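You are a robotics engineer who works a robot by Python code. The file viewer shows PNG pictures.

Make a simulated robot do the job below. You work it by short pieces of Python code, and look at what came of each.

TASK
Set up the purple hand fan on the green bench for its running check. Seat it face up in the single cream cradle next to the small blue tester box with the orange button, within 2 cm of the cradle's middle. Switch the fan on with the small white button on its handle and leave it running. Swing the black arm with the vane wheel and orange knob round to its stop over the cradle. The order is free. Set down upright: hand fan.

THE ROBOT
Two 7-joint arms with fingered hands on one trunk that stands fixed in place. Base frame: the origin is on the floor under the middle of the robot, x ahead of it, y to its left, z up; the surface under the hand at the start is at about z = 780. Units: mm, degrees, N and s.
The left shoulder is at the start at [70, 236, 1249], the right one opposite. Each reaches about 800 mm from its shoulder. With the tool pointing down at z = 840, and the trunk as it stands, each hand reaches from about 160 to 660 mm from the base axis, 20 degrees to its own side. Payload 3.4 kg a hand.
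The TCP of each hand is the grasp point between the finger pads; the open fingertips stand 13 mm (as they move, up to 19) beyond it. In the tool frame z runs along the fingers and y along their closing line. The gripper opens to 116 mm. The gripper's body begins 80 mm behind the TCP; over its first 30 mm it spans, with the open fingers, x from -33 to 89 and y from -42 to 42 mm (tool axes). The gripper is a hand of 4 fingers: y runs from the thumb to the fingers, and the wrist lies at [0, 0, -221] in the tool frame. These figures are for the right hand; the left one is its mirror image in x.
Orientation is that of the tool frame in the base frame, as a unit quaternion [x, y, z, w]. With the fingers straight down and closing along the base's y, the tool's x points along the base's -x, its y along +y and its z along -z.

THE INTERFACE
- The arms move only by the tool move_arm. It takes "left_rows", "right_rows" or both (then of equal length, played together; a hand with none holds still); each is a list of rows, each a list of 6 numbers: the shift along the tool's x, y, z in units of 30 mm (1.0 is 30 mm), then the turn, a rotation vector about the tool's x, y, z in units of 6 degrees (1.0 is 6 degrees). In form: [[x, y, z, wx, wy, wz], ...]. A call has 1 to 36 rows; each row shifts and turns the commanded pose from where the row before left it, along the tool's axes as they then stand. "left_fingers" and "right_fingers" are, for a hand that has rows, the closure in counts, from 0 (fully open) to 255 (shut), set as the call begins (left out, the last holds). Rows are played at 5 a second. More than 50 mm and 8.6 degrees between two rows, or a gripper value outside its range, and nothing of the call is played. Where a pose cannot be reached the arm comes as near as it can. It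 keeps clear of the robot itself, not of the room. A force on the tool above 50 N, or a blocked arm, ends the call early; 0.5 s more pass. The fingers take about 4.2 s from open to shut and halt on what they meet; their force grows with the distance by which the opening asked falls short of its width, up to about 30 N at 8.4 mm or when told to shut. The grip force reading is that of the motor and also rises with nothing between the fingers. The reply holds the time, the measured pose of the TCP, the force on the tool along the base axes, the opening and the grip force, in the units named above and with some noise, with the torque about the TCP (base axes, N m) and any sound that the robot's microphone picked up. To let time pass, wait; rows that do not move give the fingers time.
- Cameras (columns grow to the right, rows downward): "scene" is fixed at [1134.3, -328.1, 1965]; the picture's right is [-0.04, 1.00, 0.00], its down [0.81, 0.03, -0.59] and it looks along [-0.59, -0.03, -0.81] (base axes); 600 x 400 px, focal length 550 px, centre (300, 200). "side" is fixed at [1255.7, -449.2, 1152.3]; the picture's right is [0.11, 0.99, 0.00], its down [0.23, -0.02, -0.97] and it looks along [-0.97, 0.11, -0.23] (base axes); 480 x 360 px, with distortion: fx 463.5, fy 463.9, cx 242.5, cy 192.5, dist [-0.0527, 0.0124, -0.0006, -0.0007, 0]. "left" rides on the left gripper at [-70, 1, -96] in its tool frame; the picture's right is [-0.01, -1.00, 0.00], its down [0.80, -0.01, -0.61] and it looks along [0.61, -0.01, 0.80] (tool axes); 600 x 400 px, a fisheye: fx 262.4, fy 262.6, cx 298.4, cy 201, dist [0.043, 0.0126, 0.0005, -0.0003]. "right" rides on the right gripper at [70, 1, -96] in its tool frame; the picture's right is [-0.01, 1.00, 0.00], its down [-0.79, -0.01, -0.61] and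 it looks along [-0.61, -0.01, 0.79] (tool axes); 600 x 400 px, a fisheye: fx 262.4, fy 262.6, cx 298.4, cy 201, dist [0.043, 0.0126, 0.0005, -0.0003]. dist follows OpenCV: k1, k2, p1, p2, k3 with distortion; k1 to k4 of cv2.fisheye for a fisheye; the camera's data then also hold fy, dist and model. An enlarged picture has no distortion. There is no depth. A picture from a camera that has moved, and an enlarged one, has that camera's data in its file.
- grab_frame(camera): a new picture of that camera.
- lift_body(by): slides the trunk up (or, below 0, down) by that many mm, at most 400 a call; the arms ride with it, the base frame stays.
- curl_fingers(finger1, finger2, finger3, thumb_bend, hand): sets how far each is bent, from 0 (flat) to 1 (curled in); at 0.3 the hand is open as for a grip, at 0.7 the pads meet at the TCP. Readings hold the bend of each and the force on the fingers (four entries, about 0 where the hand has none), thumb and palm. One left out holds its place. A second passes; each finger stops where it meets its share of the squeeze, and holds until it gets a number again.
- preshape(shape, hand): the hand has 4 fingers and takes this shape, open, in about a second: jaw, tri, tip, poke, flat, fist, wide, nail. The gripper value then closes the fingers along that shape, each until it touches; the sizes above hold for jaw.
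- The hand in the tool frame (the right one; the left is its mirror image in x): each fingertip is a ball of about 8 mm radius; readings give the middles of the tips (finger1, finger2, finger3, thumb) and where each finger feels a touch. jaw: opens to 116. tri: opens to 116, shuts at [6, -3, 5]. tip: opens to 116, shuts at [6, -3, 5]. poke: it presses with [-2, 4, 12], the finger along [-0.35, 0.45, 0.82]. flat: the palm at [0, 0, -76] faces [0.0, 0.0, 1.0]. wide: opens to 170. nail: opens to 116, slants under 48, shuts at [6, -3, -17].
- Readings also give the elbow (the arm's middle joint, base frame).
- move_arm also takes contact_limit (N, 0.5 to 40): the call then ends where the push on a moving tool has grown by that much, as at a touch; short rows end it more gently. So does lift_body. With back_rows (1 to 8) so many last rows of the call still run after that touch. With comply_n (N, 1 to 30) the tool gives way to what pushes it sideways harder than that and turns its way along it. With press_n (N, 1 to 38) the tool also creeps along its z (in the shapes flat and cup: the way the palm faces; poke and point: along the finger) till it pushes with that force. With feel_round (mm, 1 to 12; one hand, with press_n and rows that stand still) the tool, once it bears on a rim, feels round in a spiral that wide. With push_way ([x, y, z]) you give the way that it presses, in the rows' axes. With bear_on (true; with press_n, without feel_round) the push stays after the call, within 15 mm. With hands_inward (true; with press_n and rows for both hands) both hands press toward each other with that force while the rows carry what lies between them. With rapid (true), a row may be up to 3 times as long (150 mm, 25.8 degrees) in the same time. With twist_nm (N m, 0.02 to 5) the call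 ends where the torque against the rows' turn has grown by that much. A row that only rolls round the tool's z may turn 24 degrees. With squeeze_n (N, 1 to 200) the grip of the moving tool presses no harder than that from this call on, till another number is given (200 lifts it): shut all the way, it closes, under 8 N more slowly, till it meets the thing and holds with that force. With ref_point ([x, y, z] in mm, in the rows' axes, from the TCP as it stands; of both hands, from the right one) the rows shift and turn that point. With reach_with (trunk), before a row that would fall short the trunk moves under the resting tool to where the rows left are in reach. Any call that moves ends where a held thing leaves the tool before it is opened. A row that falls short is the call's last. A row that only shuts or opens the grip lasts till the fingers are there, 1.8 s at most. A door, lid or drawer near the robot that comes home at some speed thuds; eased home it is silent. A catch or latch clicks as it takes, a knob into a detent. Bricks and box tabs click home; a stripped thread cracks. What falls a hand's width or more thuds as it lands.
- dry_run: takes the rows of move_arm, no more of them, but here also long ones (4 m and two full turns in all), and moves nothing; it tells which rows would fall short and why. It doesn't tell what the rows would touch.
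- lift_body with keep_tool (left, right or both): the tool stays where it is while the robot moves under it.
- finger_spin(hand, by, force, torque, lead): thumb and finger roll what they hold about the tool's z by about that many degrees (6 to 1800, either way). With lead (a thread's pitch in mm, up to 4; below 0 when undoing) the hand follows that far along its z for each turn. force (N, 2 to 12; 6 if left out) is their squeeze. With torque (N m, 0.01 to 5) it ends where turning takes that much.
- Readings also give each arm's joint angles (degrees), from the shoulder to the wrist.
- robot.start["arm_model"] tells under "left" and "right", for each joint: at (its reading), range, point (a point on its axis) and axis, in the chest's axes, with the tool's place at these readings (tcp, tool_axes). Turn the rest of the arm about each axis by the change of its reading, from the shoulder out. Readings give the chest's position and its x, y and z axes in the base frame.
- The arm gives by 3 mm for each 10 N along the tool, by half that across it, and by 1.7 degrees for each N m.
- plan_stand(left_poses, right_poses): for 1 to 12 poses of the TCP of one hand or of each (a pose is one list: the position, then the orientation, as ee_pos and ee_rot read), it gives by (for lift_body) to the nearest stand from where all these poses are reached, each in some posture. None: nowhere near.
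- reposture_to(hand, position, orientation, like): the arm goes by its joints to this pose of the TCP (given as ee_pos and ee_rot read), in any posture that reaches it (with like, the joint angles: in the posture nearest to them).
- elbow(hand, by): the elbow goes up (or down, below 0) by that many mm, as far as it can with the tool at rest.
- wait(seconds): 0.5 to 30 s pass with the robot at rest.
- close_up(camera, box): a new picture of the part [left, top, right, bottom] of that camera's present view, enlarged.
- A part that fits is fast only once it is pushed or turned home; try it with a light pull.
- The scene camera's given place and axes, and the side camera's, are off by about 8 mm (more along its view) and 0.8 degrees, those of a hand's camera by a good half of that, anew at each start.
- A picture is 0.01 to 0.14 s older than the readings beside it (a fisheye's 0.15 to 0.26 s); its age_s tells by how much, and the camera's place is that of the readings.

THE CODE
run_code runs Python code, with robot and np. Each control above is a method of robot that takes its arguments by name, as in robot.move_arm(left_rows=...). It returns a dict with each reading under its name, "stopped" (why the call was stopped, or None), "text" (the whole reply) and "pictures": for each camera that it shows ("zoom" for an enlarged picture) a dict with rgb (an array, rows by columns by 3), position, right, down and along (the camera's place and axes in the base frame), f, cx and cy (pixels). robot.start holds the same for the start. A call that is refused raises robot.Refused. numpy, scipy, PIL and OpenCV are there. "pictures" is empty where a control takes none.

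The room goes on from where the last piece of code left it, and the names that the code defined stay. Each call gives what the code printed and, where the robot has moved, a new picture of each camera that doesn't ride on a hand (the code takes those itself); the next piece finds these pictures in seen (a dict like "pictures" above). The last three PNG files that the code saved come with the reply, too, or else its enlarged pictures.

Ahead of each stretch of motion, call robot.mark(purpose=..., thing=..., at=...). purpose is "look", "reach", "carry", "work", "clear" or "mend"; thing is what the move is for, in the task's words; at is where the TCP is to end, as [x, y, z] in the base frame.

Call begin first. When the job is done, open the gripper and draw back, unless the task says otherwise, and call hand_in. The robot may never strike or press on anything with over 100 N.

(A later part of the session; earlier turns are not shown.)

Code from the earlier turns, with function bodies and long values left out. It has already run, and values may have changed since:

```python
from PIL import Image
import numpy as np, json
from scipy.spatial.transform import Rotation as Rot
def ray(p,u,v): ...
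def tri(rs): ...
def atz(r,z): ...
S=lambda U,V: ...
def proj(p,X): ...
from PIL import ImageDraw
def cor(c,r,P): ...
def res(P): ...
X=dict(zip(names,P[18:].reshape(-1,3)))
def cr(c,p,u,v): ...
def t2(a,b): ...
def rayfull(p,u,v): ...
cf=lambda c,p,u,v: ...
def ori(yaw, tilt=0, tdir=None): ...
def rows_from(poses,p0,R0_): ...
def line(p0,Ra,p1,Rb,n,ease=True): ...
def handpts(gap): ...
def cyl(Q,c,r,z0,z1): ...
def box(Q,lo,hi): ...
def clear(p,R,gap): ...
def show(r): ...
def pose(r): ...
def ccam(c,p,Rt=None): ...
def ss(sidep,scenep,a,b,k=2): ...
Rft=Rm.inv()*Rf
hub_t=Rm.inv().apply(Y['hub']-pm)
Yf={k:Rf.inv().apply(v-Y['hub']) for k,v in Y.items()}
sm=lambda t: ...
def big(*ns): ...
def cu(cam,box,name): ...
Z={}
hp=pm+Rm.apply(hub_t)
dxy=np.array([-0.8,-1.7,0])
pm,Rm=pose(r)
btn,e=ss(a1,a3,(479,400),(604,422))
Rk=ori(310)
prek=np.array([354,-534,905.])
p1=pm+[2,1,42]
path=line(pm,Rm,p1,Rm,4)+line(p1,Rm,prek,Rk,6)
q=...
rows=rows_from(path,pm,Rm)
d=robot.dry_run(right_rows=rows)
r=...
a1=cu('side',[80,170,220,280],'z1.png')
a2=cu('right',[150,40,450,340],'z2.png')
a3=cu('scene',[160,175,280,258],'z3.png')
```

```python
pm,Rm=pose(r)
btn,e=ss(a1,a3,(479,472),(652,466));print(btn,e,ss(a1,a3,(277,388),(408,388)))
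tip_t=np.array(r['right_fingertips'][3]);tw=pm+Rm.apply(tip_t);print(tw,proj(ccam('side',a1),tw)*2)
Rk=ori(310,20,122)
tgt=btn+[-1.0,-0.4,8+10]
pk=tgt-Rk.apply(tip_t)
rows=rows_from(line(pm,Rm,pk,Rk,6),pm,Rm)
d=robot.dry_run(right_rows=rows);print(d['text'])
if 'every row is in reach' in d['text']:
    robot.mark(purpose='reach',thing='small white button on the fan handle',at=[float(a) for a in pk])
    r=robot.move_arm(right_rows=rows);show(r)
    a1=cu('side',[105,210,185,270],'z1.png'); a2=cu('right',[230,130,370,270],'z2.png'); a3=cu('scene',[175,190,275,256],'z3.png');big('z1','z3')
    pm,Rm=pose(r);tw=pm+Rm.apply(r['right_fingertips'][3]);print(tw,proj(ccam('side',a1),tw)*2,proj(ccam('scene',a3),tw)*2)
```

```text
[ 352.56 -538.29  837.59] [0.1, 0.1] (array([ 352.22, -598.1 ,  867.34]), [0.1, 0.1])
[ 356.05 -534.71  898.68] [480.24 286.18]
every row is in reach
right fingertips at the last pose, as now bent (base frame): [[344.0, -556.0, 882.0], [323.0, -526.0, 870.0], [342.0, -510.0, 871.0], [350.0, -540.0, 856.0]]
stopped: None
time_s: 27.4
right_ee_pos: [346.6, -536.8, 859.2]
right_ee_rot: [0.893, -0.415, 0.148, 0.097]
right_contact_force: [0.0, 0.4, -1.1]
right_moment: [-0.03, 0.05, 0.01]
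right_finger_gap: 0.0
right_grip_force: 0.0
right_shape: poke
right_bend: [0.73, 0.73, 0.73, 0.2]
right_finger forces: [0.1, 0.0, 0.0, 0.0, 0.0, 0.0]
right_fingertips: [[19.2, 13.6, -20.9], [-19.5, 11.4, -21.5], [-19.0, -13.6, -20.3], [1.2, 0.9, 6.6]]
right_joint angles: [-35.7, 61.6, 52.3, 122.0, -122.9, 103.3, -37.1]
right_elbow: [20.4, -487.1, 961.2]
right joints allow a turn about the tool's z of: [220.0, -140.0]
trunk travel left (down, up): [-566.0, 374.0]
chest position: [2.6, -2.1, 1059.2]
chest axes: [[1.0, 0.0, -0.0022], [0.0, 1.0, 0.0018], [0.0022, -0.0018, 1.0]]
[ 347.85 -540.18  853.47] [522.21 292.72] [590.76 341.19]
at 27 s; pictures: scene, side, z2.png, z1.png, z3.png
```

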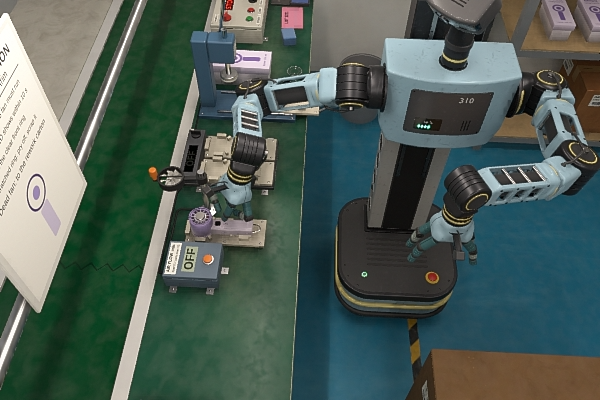

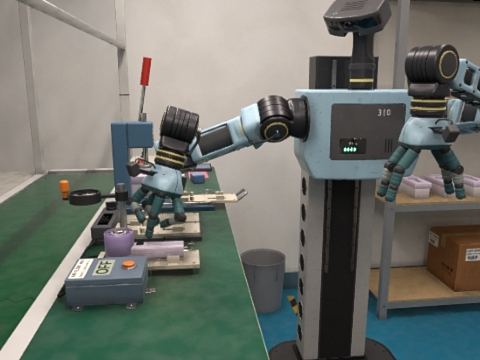

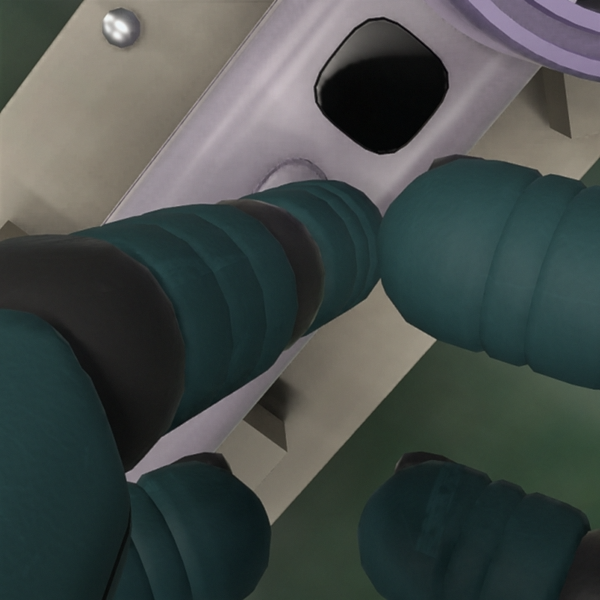

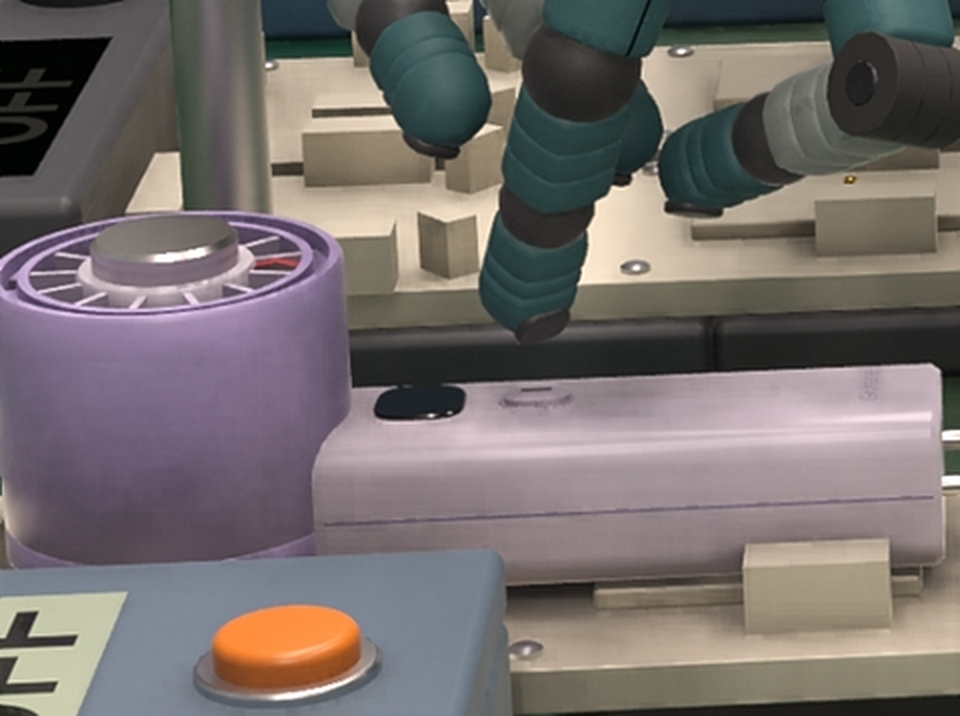

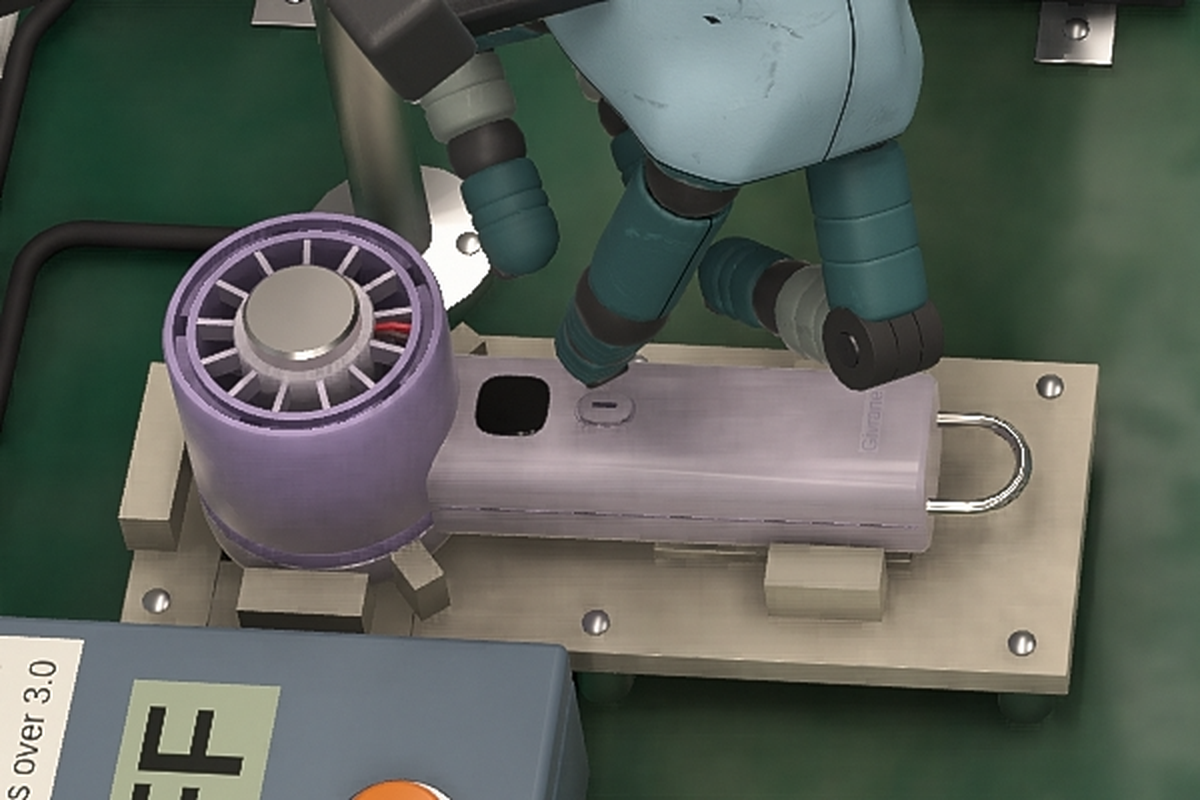

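```python
nail,e=ss(a1,a3,(542,326),(607,377));ball,e2=ss(a1,a3,(528,287),(596,343));print(nail,e,ball,e2)
off=btn-(0.6*ball+0.4*nail);off[2]=0;print(off)
assert np.linalg.norm(off)<6
path=[(pm+off*f+[0,0,-z],Rm) for f,z in [(0.8,2.5),(1,5),(1,7),(1,8.5),(1,10),(1,11.5),(1,13),(1,14.5)]]
path+=[(path[-1][0]+[0,0,z],Rm) for z in (8,18,26)]
robot.mark(purpose='work',thing='small white button on the fan handle',at=[float(a) for a in pm+off+[0,0,-9]])
r=robot.move_arm(right_rows=rows_from(path,pm,Rm),contact_limit=5,back_rows=3);show(r)
a1=cu('side',[105,210,185,270],'z1.png'); a2=cu('right',[230,40,440,250],'z2.png'); a3=cu('scene',[175,190,275,256],'z3.png');big('z1','z3')
```

```text
[ 353.75 -536.54  849.33] [0.1, 0.1] [ 349.09 -538.95  854.8 ] [0.1, 0.1]
[ 1.61 -0.3   0.  ]
stopped: None
time_s: 30.6
right_ee_pos: [349.6, -536.6, 867.6]
right_ee_rot: [0.893, -0.415, 0.148, 0.097]
right_contact_force: [-0.5, -0.1, -0.3]
right_moment: [0.01, 0.0, -0.02]
right_finger_gap: 0.0
right_grip_force: 0.1
right_shape: poke
right_bend: [0.73, 0.73, 0.73, 0.3]
right_finger forces: [0.0, 0.0, 0.1, 0.1, 0.0, 0.0]
right_fingertips: [[19.2, 13.6, -20.9], [-19.5, 11.4, -21.5], [-19.0, -13.6, -20.3], [0.8, -0.4, 6.1]]
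right_joint angles: [-34.9, 62.5, 52.6, 121.6, -122.2, 104.2, -37.0]
right_elbow: [24.3, -488.9, 961.4]
right joints allow a turn about the tool's z of: [210.0, -140.0]
a touch in row 9; it went on from row 10
trunk travel left (down, up): [-566.0, 374.0]
chest position: [2.6, -2.1, 1059.2]
chest axes: [[1.0, 0.0, -0.0022], [0.0, 1.0, 0.0018], [0.0022, -0.0018, 1.0]]
heard: click
at 32 s; pictures: scene, side, z2.png, z1.png, z3.png
```

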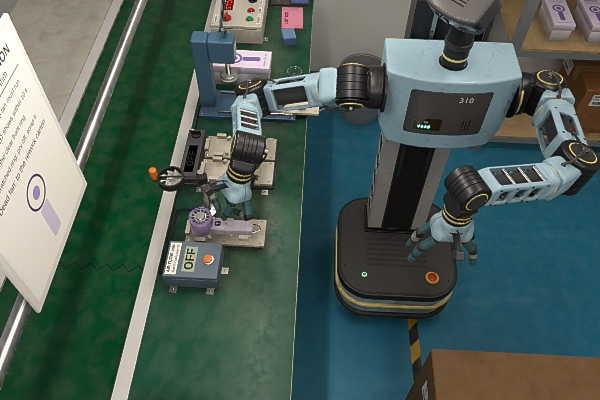

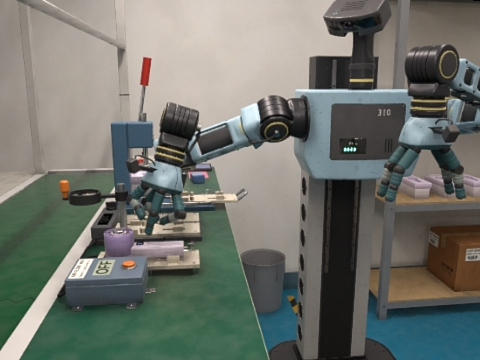

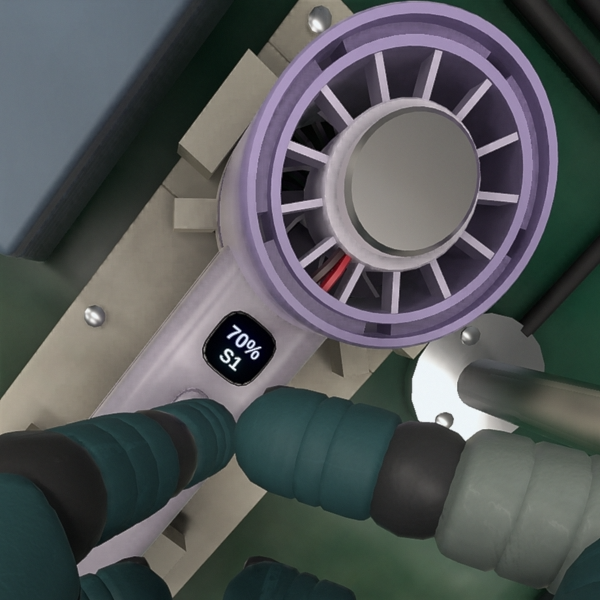

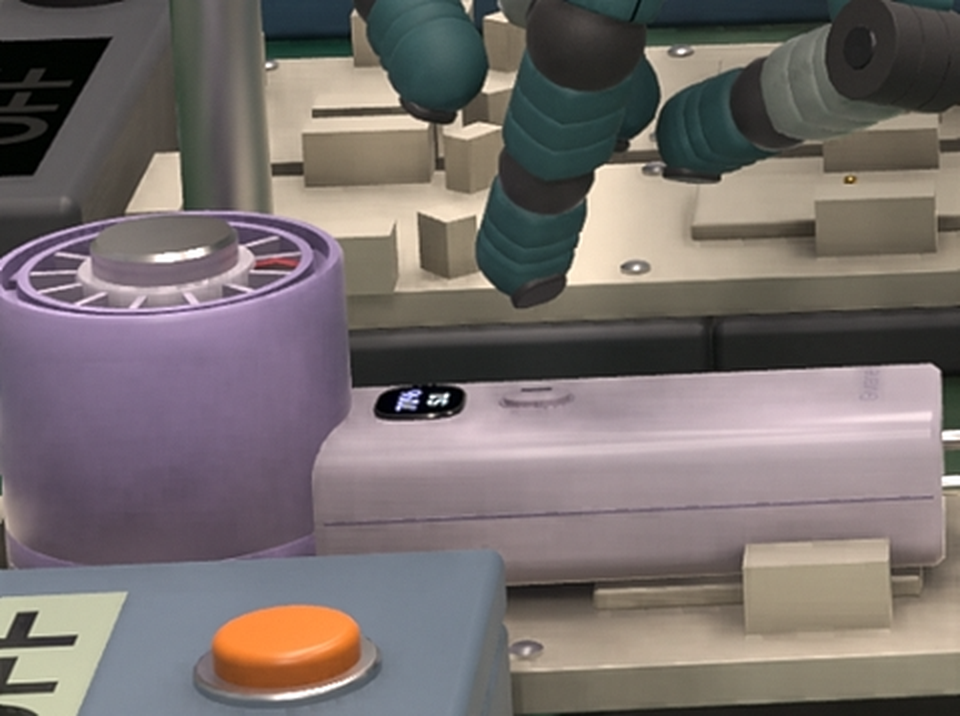

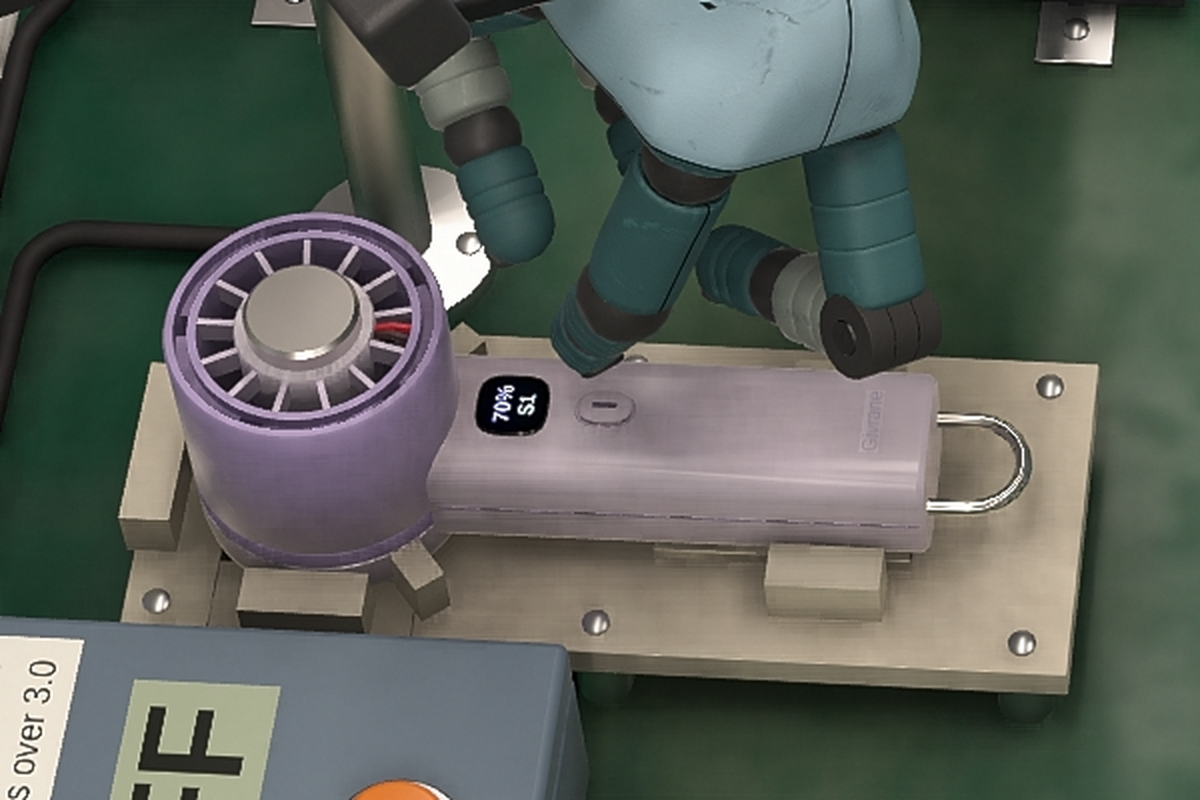

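```python
piv=X['post'].copy();kn=X['knob'].copy()
Rn=ori(280)
pren=np.array([kn[0],kn[1],985.])-Rn.apply([6,-3,5])
robot.mark(purpose='reach',thing='orange knob of the black arm',at=[float(a) for a in pren+[0,0,-40]])
r=robot.lift_body(by=140);print(r['stopped'],r['right_ee_pos'],r['right_elbow'])
pm,Rm=pose(r)
rows=rows_from(line(pm,Rm,pren,Rn,9),pm,Rm)
d=robot.dry_run(right_rows=rows);print(d['text'])
if 'every row is in reach' in d['text'] and r['stopped'] is None:
    r=robot.move_arm(right_rows=rows);print(r['stopped'],r['right_ee_pos'])
    r=robot.preshape(shape='tip',hand='right');show(r)
    a1=cu('side',[20,120,160,225],'z1.png'); a2=cu('right',[150,40,450,340],'z2.png'); a3=cu('scene',[105,120,235,210],'z3.png');big('z1','z3')
```

```text
None [349.1, -538.0, 1006.0] [22.9, -489.8, 1105.6]
every row is in reach
right fingertips at the last pose, as now bent (base frame): [[272.0, -728.0, 1012.0], [267.0, -690.0, 1012.0], [291.0, -686.0, 1012.0], [282.0, -708.0, 985.0]]
None [283.3, -707.2, 990.7]
stopped: None
time_s: 38.1
right_ee_pos: [283.5, -707.3, 990.6]
right_ee_rot: [0.765, -0.644, 0.001, 0.0]
right_contact_force: [-0.9, -0.2, 1.0]
right_moment: [0.04, 0.02, -0.03]
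right_finger_gap: 115.9
right_grip_force: 0.0
right_shape: tip
right_bend: [0.31, 0.31, 0.31, 0.3]
right_finger forces: [0.1, 0.0, 0.0, 0.1, 0.0, 0.1]
right_fingertips: [[18.8, 63.9, 4.9], [-19.0, 63.7, 4.7], [-19.2, -64.2, 4.4], [15.6, -64.8, 5.5]]
right_joint angles: [-29.0, 74.3, 53.6, 66.8, -112.7, 105.0, -46.7]
right_elbow: [56.3, -507.0, 1143.1]
trunk travel left (down, up): [-706.0, 234.0]
chest position: [3.1, -2.8, 1198.3]
chest axes: [[1.0, 0.0, -0.0022], [0.0, 1.0, 0.0023], [0.0022, -0.0023, 1.0]]
at 39 s; pictures: scene, side, z2.png, z1.png, z3.png
```

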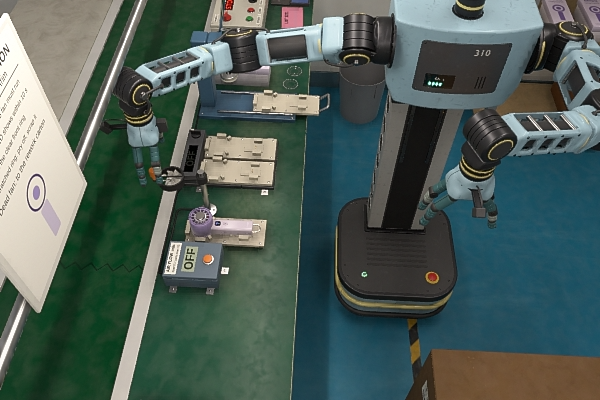

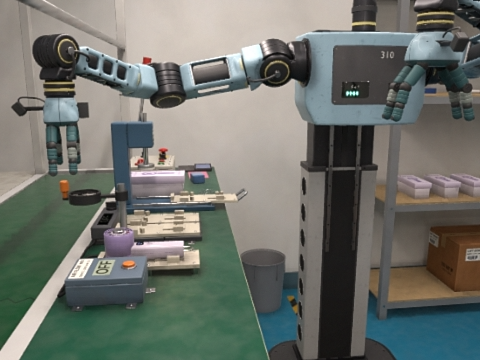

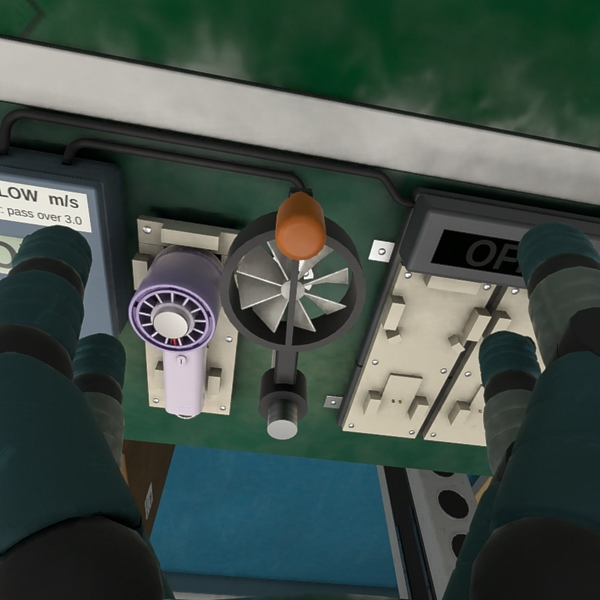

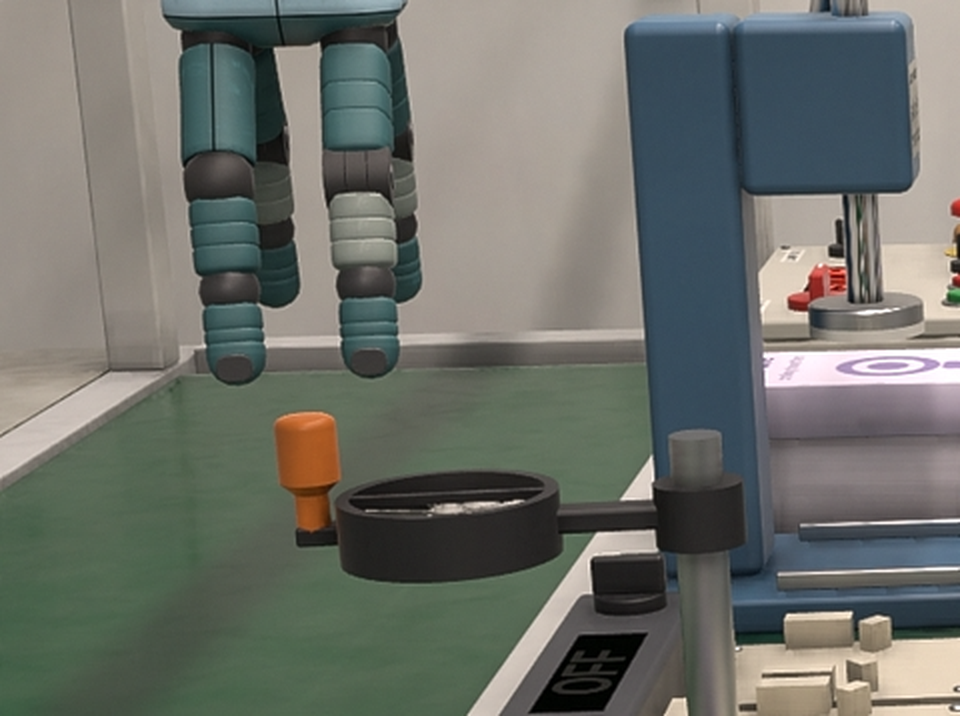

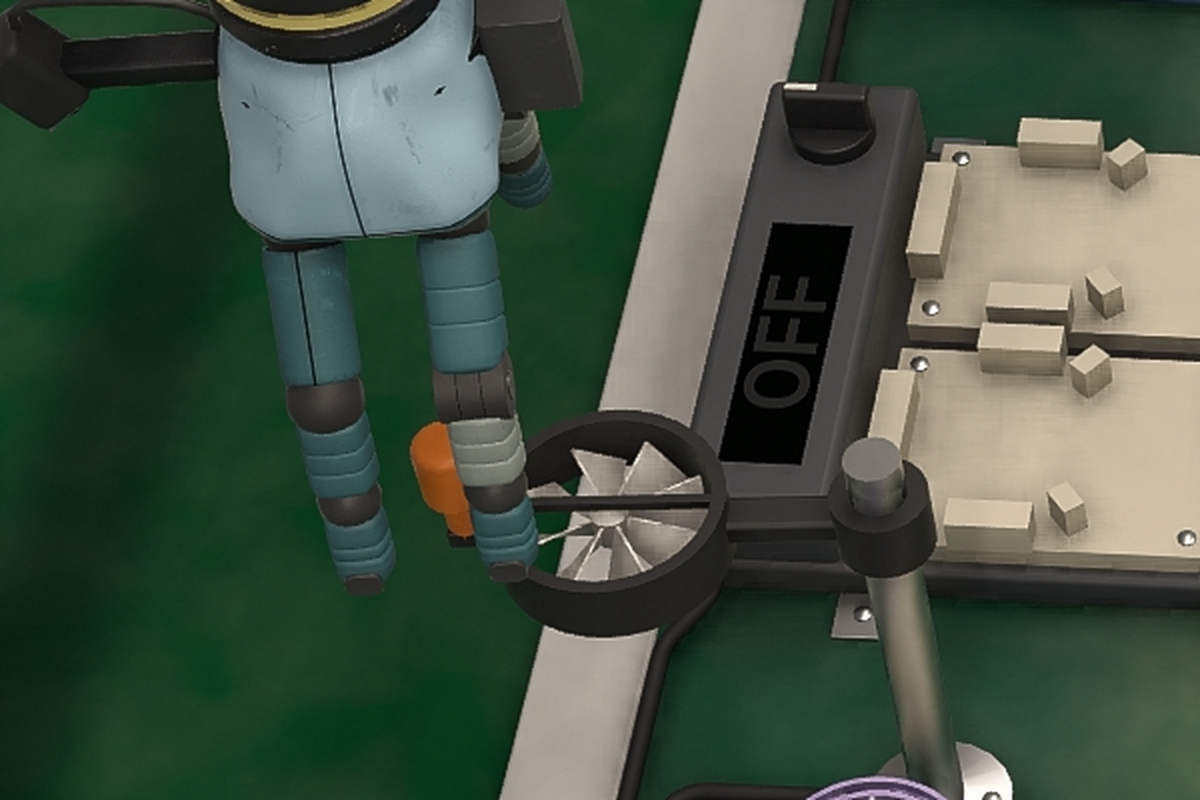

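```python
pm,Rm=pose(r)
print(atz(ray(ccam('right',a2,Rm),301,238),955))
r=robot.move_arm(right_rows=rows_from(line(pm,Rm,pm+[0,0,-19],Rn,12),pm,Rm),right_fingers=178);show(r)
a1=cu('side',[20,120,160,225],'z1.png'); a2=cu('right',[190,70,410,290],'z2.png');big('z1')
```

```text
[ 283.38 -714.24  955.  ]
stopped: None
time_s: 43.8
right_ee_pos: [282.7, -707.1, 972.7]
right_ee_rot: [0.765, -0.644, 0.001, 0.0]
right_contact_force: [0.7, 0.0, 1.4]
right_moment: [0.01, -0.02, -0.02]
right_finger_gap: 35.1
right_grip_force: 0.0
right_shape: tip
right_bend: [0.58, 0.58, 0.58, 0.57]
right_finger forces: [0.0, 0.1, 0.0, 0.1, 0.1, 0.0]
right_fingertips: [[19.1, 26.0, 5.3], [-18.8, 24.5, 5.5], [-18.8, -24.9, 3.9], [17.8, -26.2, 3.9]]
right_joint angles: [-29.3, 72.9, 51.8, 67.2, -112.6, 102.6, -46.6]
right_elbow: [57.0, -504.5, 1138.4]
right joints allow a turn about the tool's z of: [230.0, -120.0]
trunk travel left (down, up): [-706.0, 234.0]
chest position: [3.1, -2.8, 1198.3]
chest axes: [[1.0, 0.0, -0.0022], [0.0, 1.0, 0.0023], [0.0022, -0.0023, 1.0]]
at 44 s; pictures: scene, side, z2.png, z1.png
```

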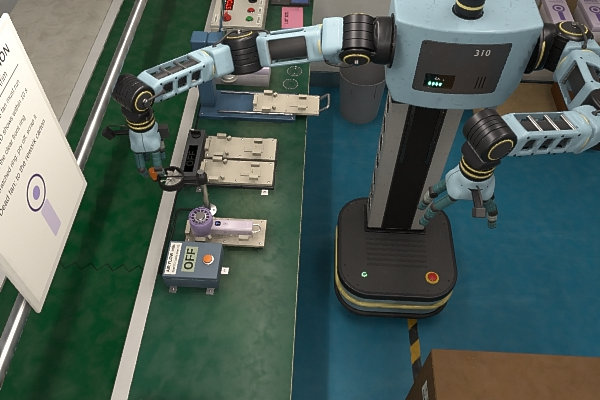

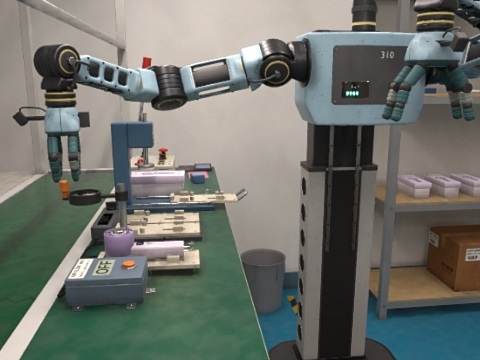

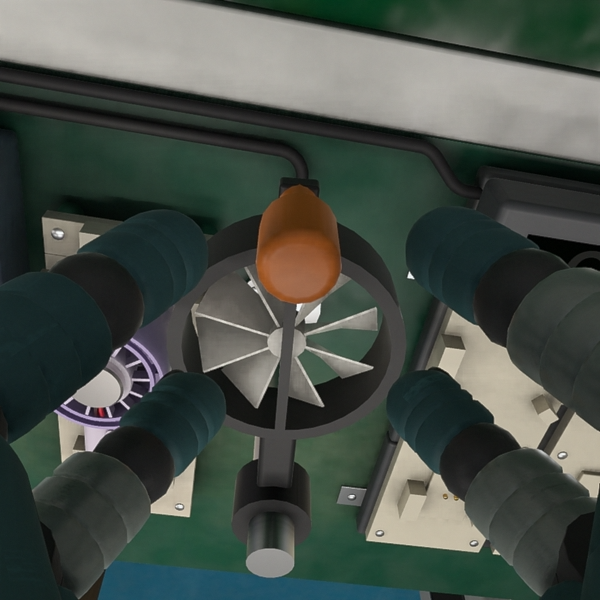

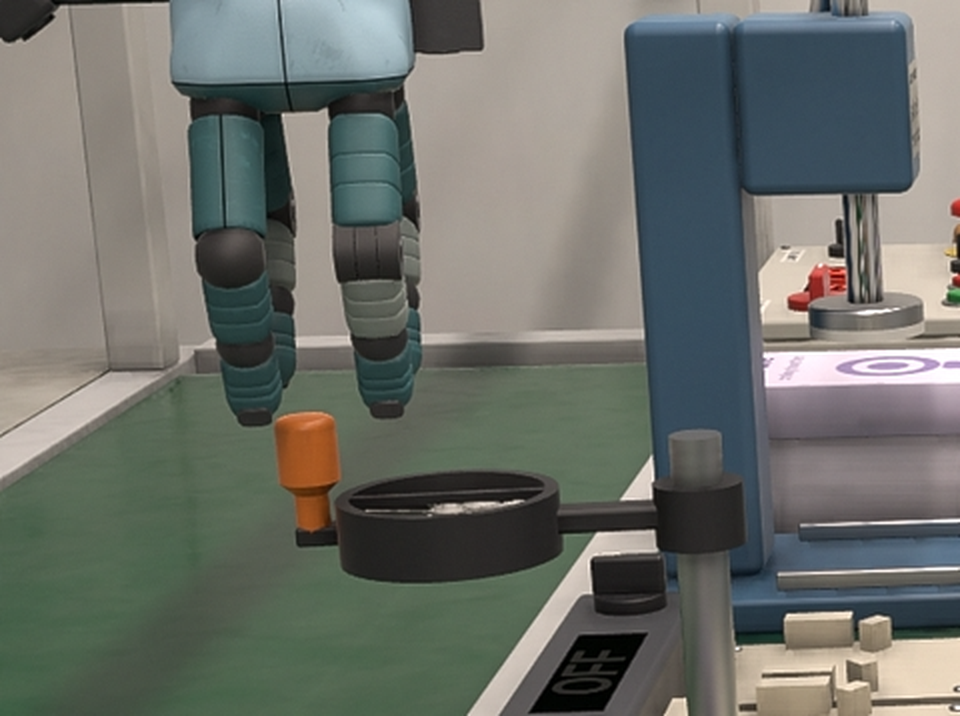

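```python
pm,Rm=pose(r)
pn=np.array([kn[0]-0.3,kn[1],946.0])-Rn.apply([18.5,0,4.6])
robot.mark(purpose='reach',thing='orange knob of the black arm',at=[float(a) for a in pn])
dv=pn-pm
path=[(pm+dv*[a,a,b],Rn) for a,b in [(0.45,0.15),(0.85,0.45),(1,0.8),(1,1)]]
r=robot.move_arm(right_rows=rows_from(path,pm,Rm));print(r['stopped'],r['right_ee_pos'],pn,r['right_contact_force'])
if r['stopped'] is None and np.linalg.norm(np.array(r['right_ee_pos'])-pn)<3.5:
    r=robot.move_arm(right_rows=[[0]*6]*2,right_fingers=255,squeeze_n=10);show(r)
a1=cu('side',[20,140,140,230],'z1.png'); a2=cu('right',[190,50,410,270],'z2.png');big('z1')
```

```text
None [281.4, -695.2, 949.2] [ 282.62 -694.78  950.6 ] [-0.1, -0.3, -0.5]
stopped: None
time_s: 48.4
right_ee_pos: [281.5, -695.2, 948.8]
right_ee_rot: [0.767, -0.641, -0.003, -0.002]
right_contact_force: [-1.0, 0.5, 0.2]
right_mean force: [0.0, 0.32, 0.18]
right_moment: [0.06, 0.0, -0.01]
right_finger_gap: 8.1
right_grip_force: 10.3
right_shape: tip
right_bend: [0.66, 0.72, 0.7, 0.65]
right_finger forces: [8.2, 0.0, 0.1, 0.0, 8.2, 0.0]
right_fingertips: [[19.3, 14.5, 4.1], [-19.3, 2.7, 5.1], [-18.9, -6.5, 4.7], [17.8, -14.0, 4.4]]
right_touch: [[20.0, 9.0, 3.7], -, -, [18.4, -9.5, 3.8]]
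right_joint angles: [-30.1, 69.6, 50.7, 70.9, -112.9, 101.3, -45.0]
right_elbow: [47.0, -498.4, 1124.7]
right joints allow a turn about the tool's z of: [230.0, -130.0]
trunk travel left (down, up): [-706.0, 234.0]
chest position: [3.1, -2.7, 1198.3]
chest axes: [[1.0, 0.0, -0.0022], [0.0, 1.0, 0.0023], [0.0022, -0.0023, 1.0]]
at 49 s; pictures: scene, side, z2.png, z1.png
```

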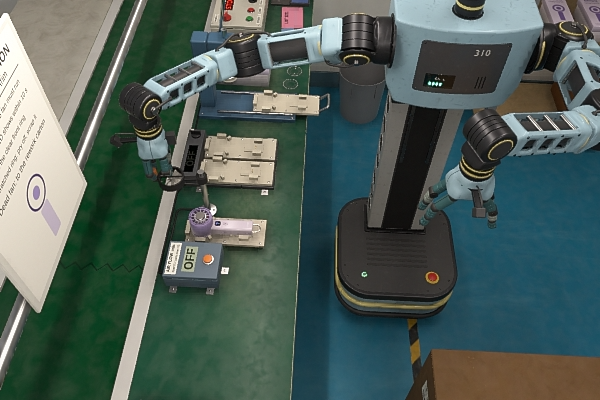

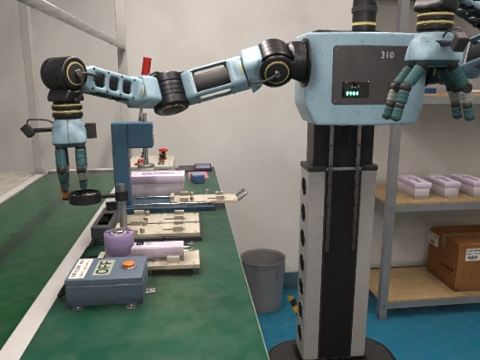

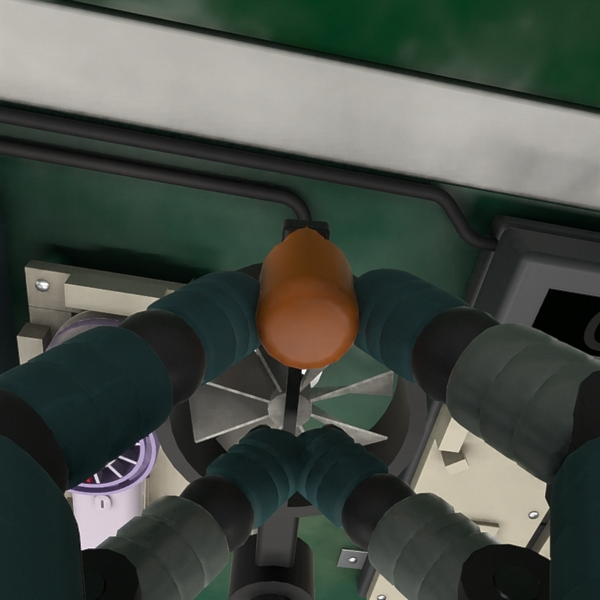

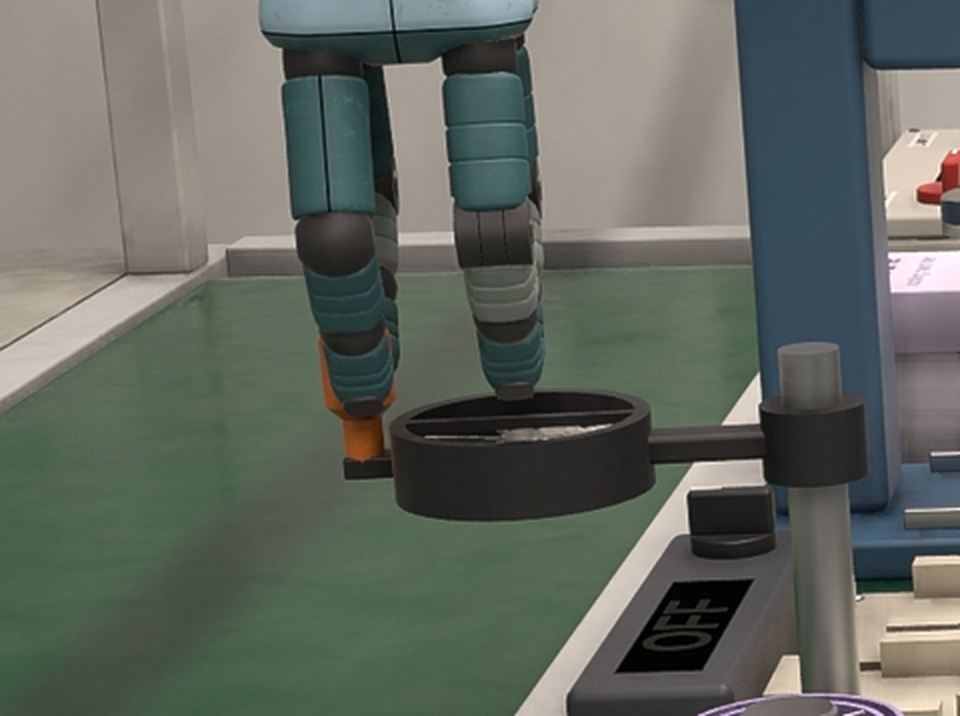

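```python
pm,Rm=pose(r); k_pm=pm.copy()
c=np.array([piv[0]-0.8,piv[1]-0.4,pm[2]])
def arc(a):
    Q=Rot.from_euler('z',a,degrees=True);return c+Q.apply(k_pm-c),Q*Rn
angs=list(np.linspace(0,80,31)[1:])
d=robot.dry_run(right_rows=rows_from([arc(a) for a in angs+[85,90,95]],pm,Rn));print(d['text'])
if 'every row is in reach' in d['text']:
    robot.mark(purpose='work',thing='black arm with the vane wheel and orange knob',at=[float(a) for a in arc(85.3)[0]])
    r=robot.move_arm(right_rows=rows_from([arc(a) for a in angs+[82,83.5,84.7,85.7,86.6]],pm,Rn),contact_limit=7);show(r)
    pm,Rm=pose(r);kk=pm+Rm.apply([18.5,0,4.6])-c;print(np.degrees(np.arctan2(kk[1],kk[0])),np.linalg.norm(kk[:2]))
    a1=cu('side',[70,160,210,275],'z1.png'); a2=cu('right',[190,50,410,270],'z2.png');a3=cu('scene',[150,160,280,255],'z3.png');big('z1','z3')
```

```text
every row is in reach
right fingertips at the last pose, as now bent (base frame): [[393.0, -591.0, 946.0], [354.0, -590.0, 945.0], [351.0, -581.0, 945.0], [385.0, -564.0, 946.0]]
stopped: stopped in row 35 (right hand): the force on the tool changed by as much as was asked; the commanded pose now lies on the row's line, as far along as the tool got
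time_s: 58.8
right_ee_pos: [369.6, -601.7, 948.0]
right_ee_rot: [0.999, 0.039, -0.003, -0.002]
right_contact_force: [-5.6, 0.5, -0.3]
right_moment: [0.0, 0.02, 0.02]
right_finger_gap: 8.2
right_grip_force: 9.9
right_shape: tip
right_bend: [0.66, 0.72, 0.7, 0.65]
right_finger forces: [9.7, 0.1, 0.1, 0.0, 9.9, 0.0]
right_fingertips: [[19.3, 14.5, 4.1], [-19.3, 2.7, 5.1], [-18.9, -6.5, 4.7], [17.8, -14.0, 4.4]]
right_touch: [[19.7, 9.8, 3.9], -, -, [19.1, -8.9, 3.6]]
right_joint angles: [-26.4, 80.8, 30.7, 82.6, -98.7, 93.1, -106.4]
right_elbow: [79.4, -507.9, 1163.2]
right joints allow a turn about the tool's z of: [280.0, -60.0]
trunk travel left (down, up): [-705.0, 235.0]
chest position: [1.6, -3.2, 1197.9]
chest axes: [[1.0, 0.0001, -0.0014], [-0.0001, 1.0, 0.0022], [0.0014, -0.0022, 1.0]]
heard: click
stopped in row 35 (right hand): the force on the tool changed by as much as was asked; the commanded pose now lies on the row's line, as far along as the tool got
-0.6148532147794913 112.01611446865657
at 60 s; pictures: scene, side, z2.png, z1.png, z3.png
```

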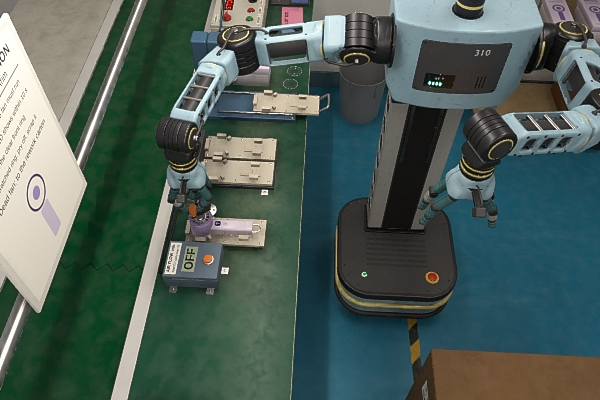

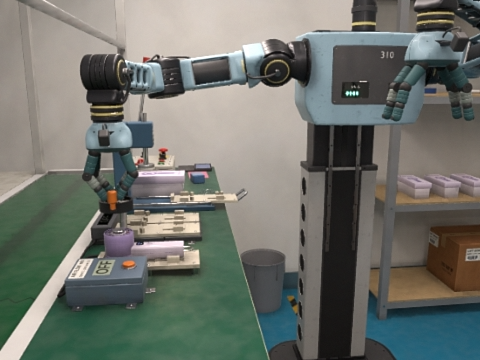

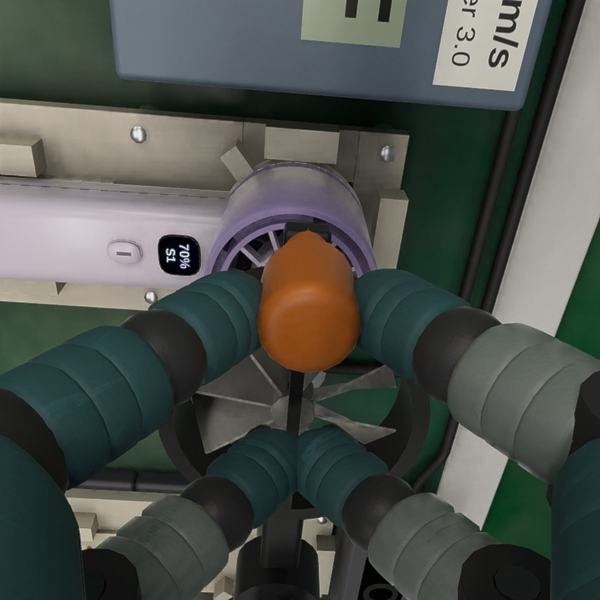

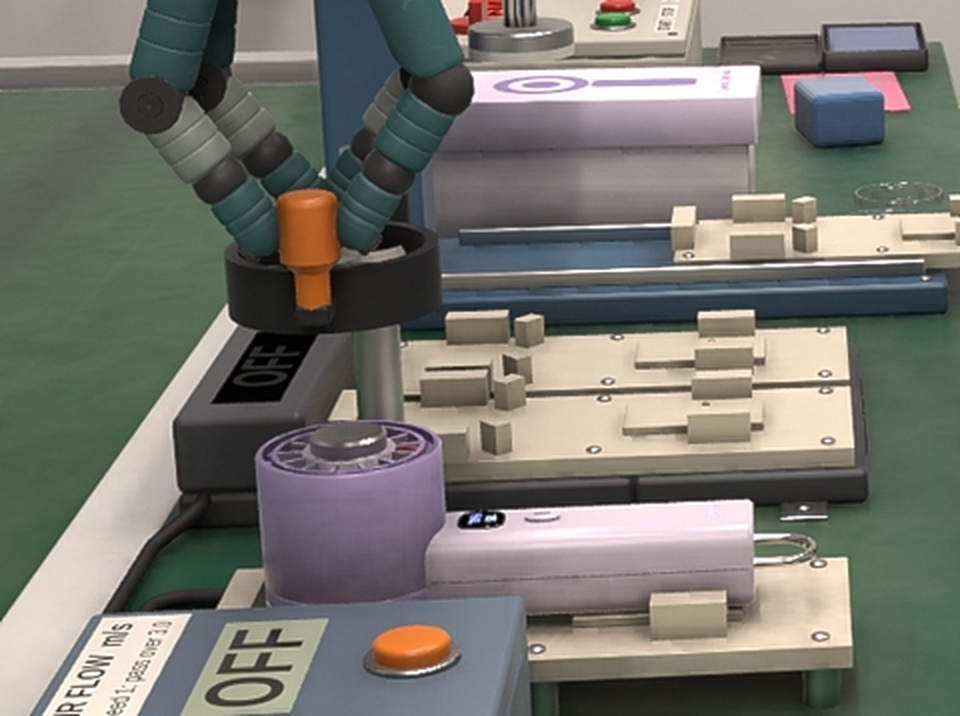

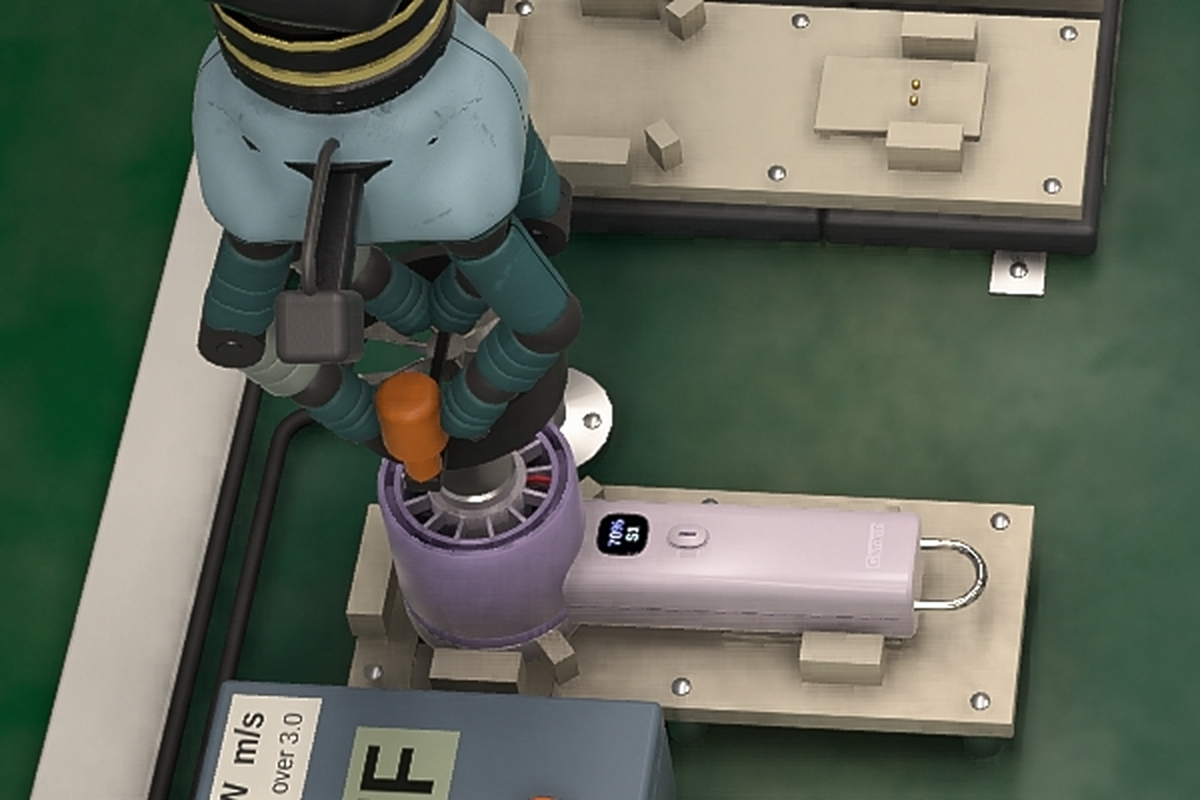

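```python
k2,e=ss(a1,a3,(307,196),(407,393));v=k2-piv;print(k2,e,np.degrees(np.arctan2(v[1],v[0])),np.linalg.norm(v[:2]))
path=[(pm+[-0.6,y,0],Rot.from_euler('z',y*0.5,degrees=True)*Rm) for y in (0.8,1.6,2.4,3.2,4.0,4.8,5.6)]
r=robot.move_arm(right_rows=rows_from(path,pm,Rm),contact_limit=3);show(r)
a1=cu('side',[70,160,210,275],'z1.png');a3=cu('scene',[150,160,280,255],'z3.png');big('z1','z3')
```

```text
[ 390.54 -599.06  954.71] [0.0, 0.0] -0.21490518708677125 113.73391386572845
stopped: stopped in row 4 (right hand): the force on the tool changed by as much as was asked; the commanded pose now lies on the row's line, as far along as the tool got
time_s: 63.4
right_ee_pos: [369.3, -601.5, 947.9]
right_ee_rot: [0.999, 0.042, -0.005, 0.0]
right_contact_force: [-2.2, -1.7, -0.1]
right_moment: [-0.07, -0.01, -0.03]
right_finger_gap: 8.2
right_grip_force: 10.1
right_shape: tip
right_bend: [0.65, 0.72, 0.7, 0.65]
right_finger forces: [10.3, 0.1, 0.1, 0.0, 8.8, 0.1]
right_fingertips: [[18.6, 15.4, 4.1], [-19.3, 2.7, 5.1], [-18.9, -6.5, 4.7], [19.6, -13.6, 3.7]]
right_touch: [[19.9, 9.9, 5.0], -, -, [19.4, -8.5, 4.3]]
right_joint angles: [-26.5, 80.5, 31.0, 82.9, -99.1, 93.5, -106.7]
right_elbow: [81.8, -506.1, 1160.4]
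right joints allow a turn about the tool's z of: [280.0, -60.0]
trunk travel left (down, up): [-705.0, 235.0]
chest position: [3.1, -2.2, 1198.0]
chest axes: [[1.0, 0.0, -0.0018], [0.0, 1.0, 0.0025], [0.0018, -0.0025, 1.0]]
stopped in row 4 (right hand): the force on the tool changed by as much as was asked; the commanded pose now lies on the row's line, as far along as the tool got
at 64 s; pictures: scene, side, z1.png, z3.png
```

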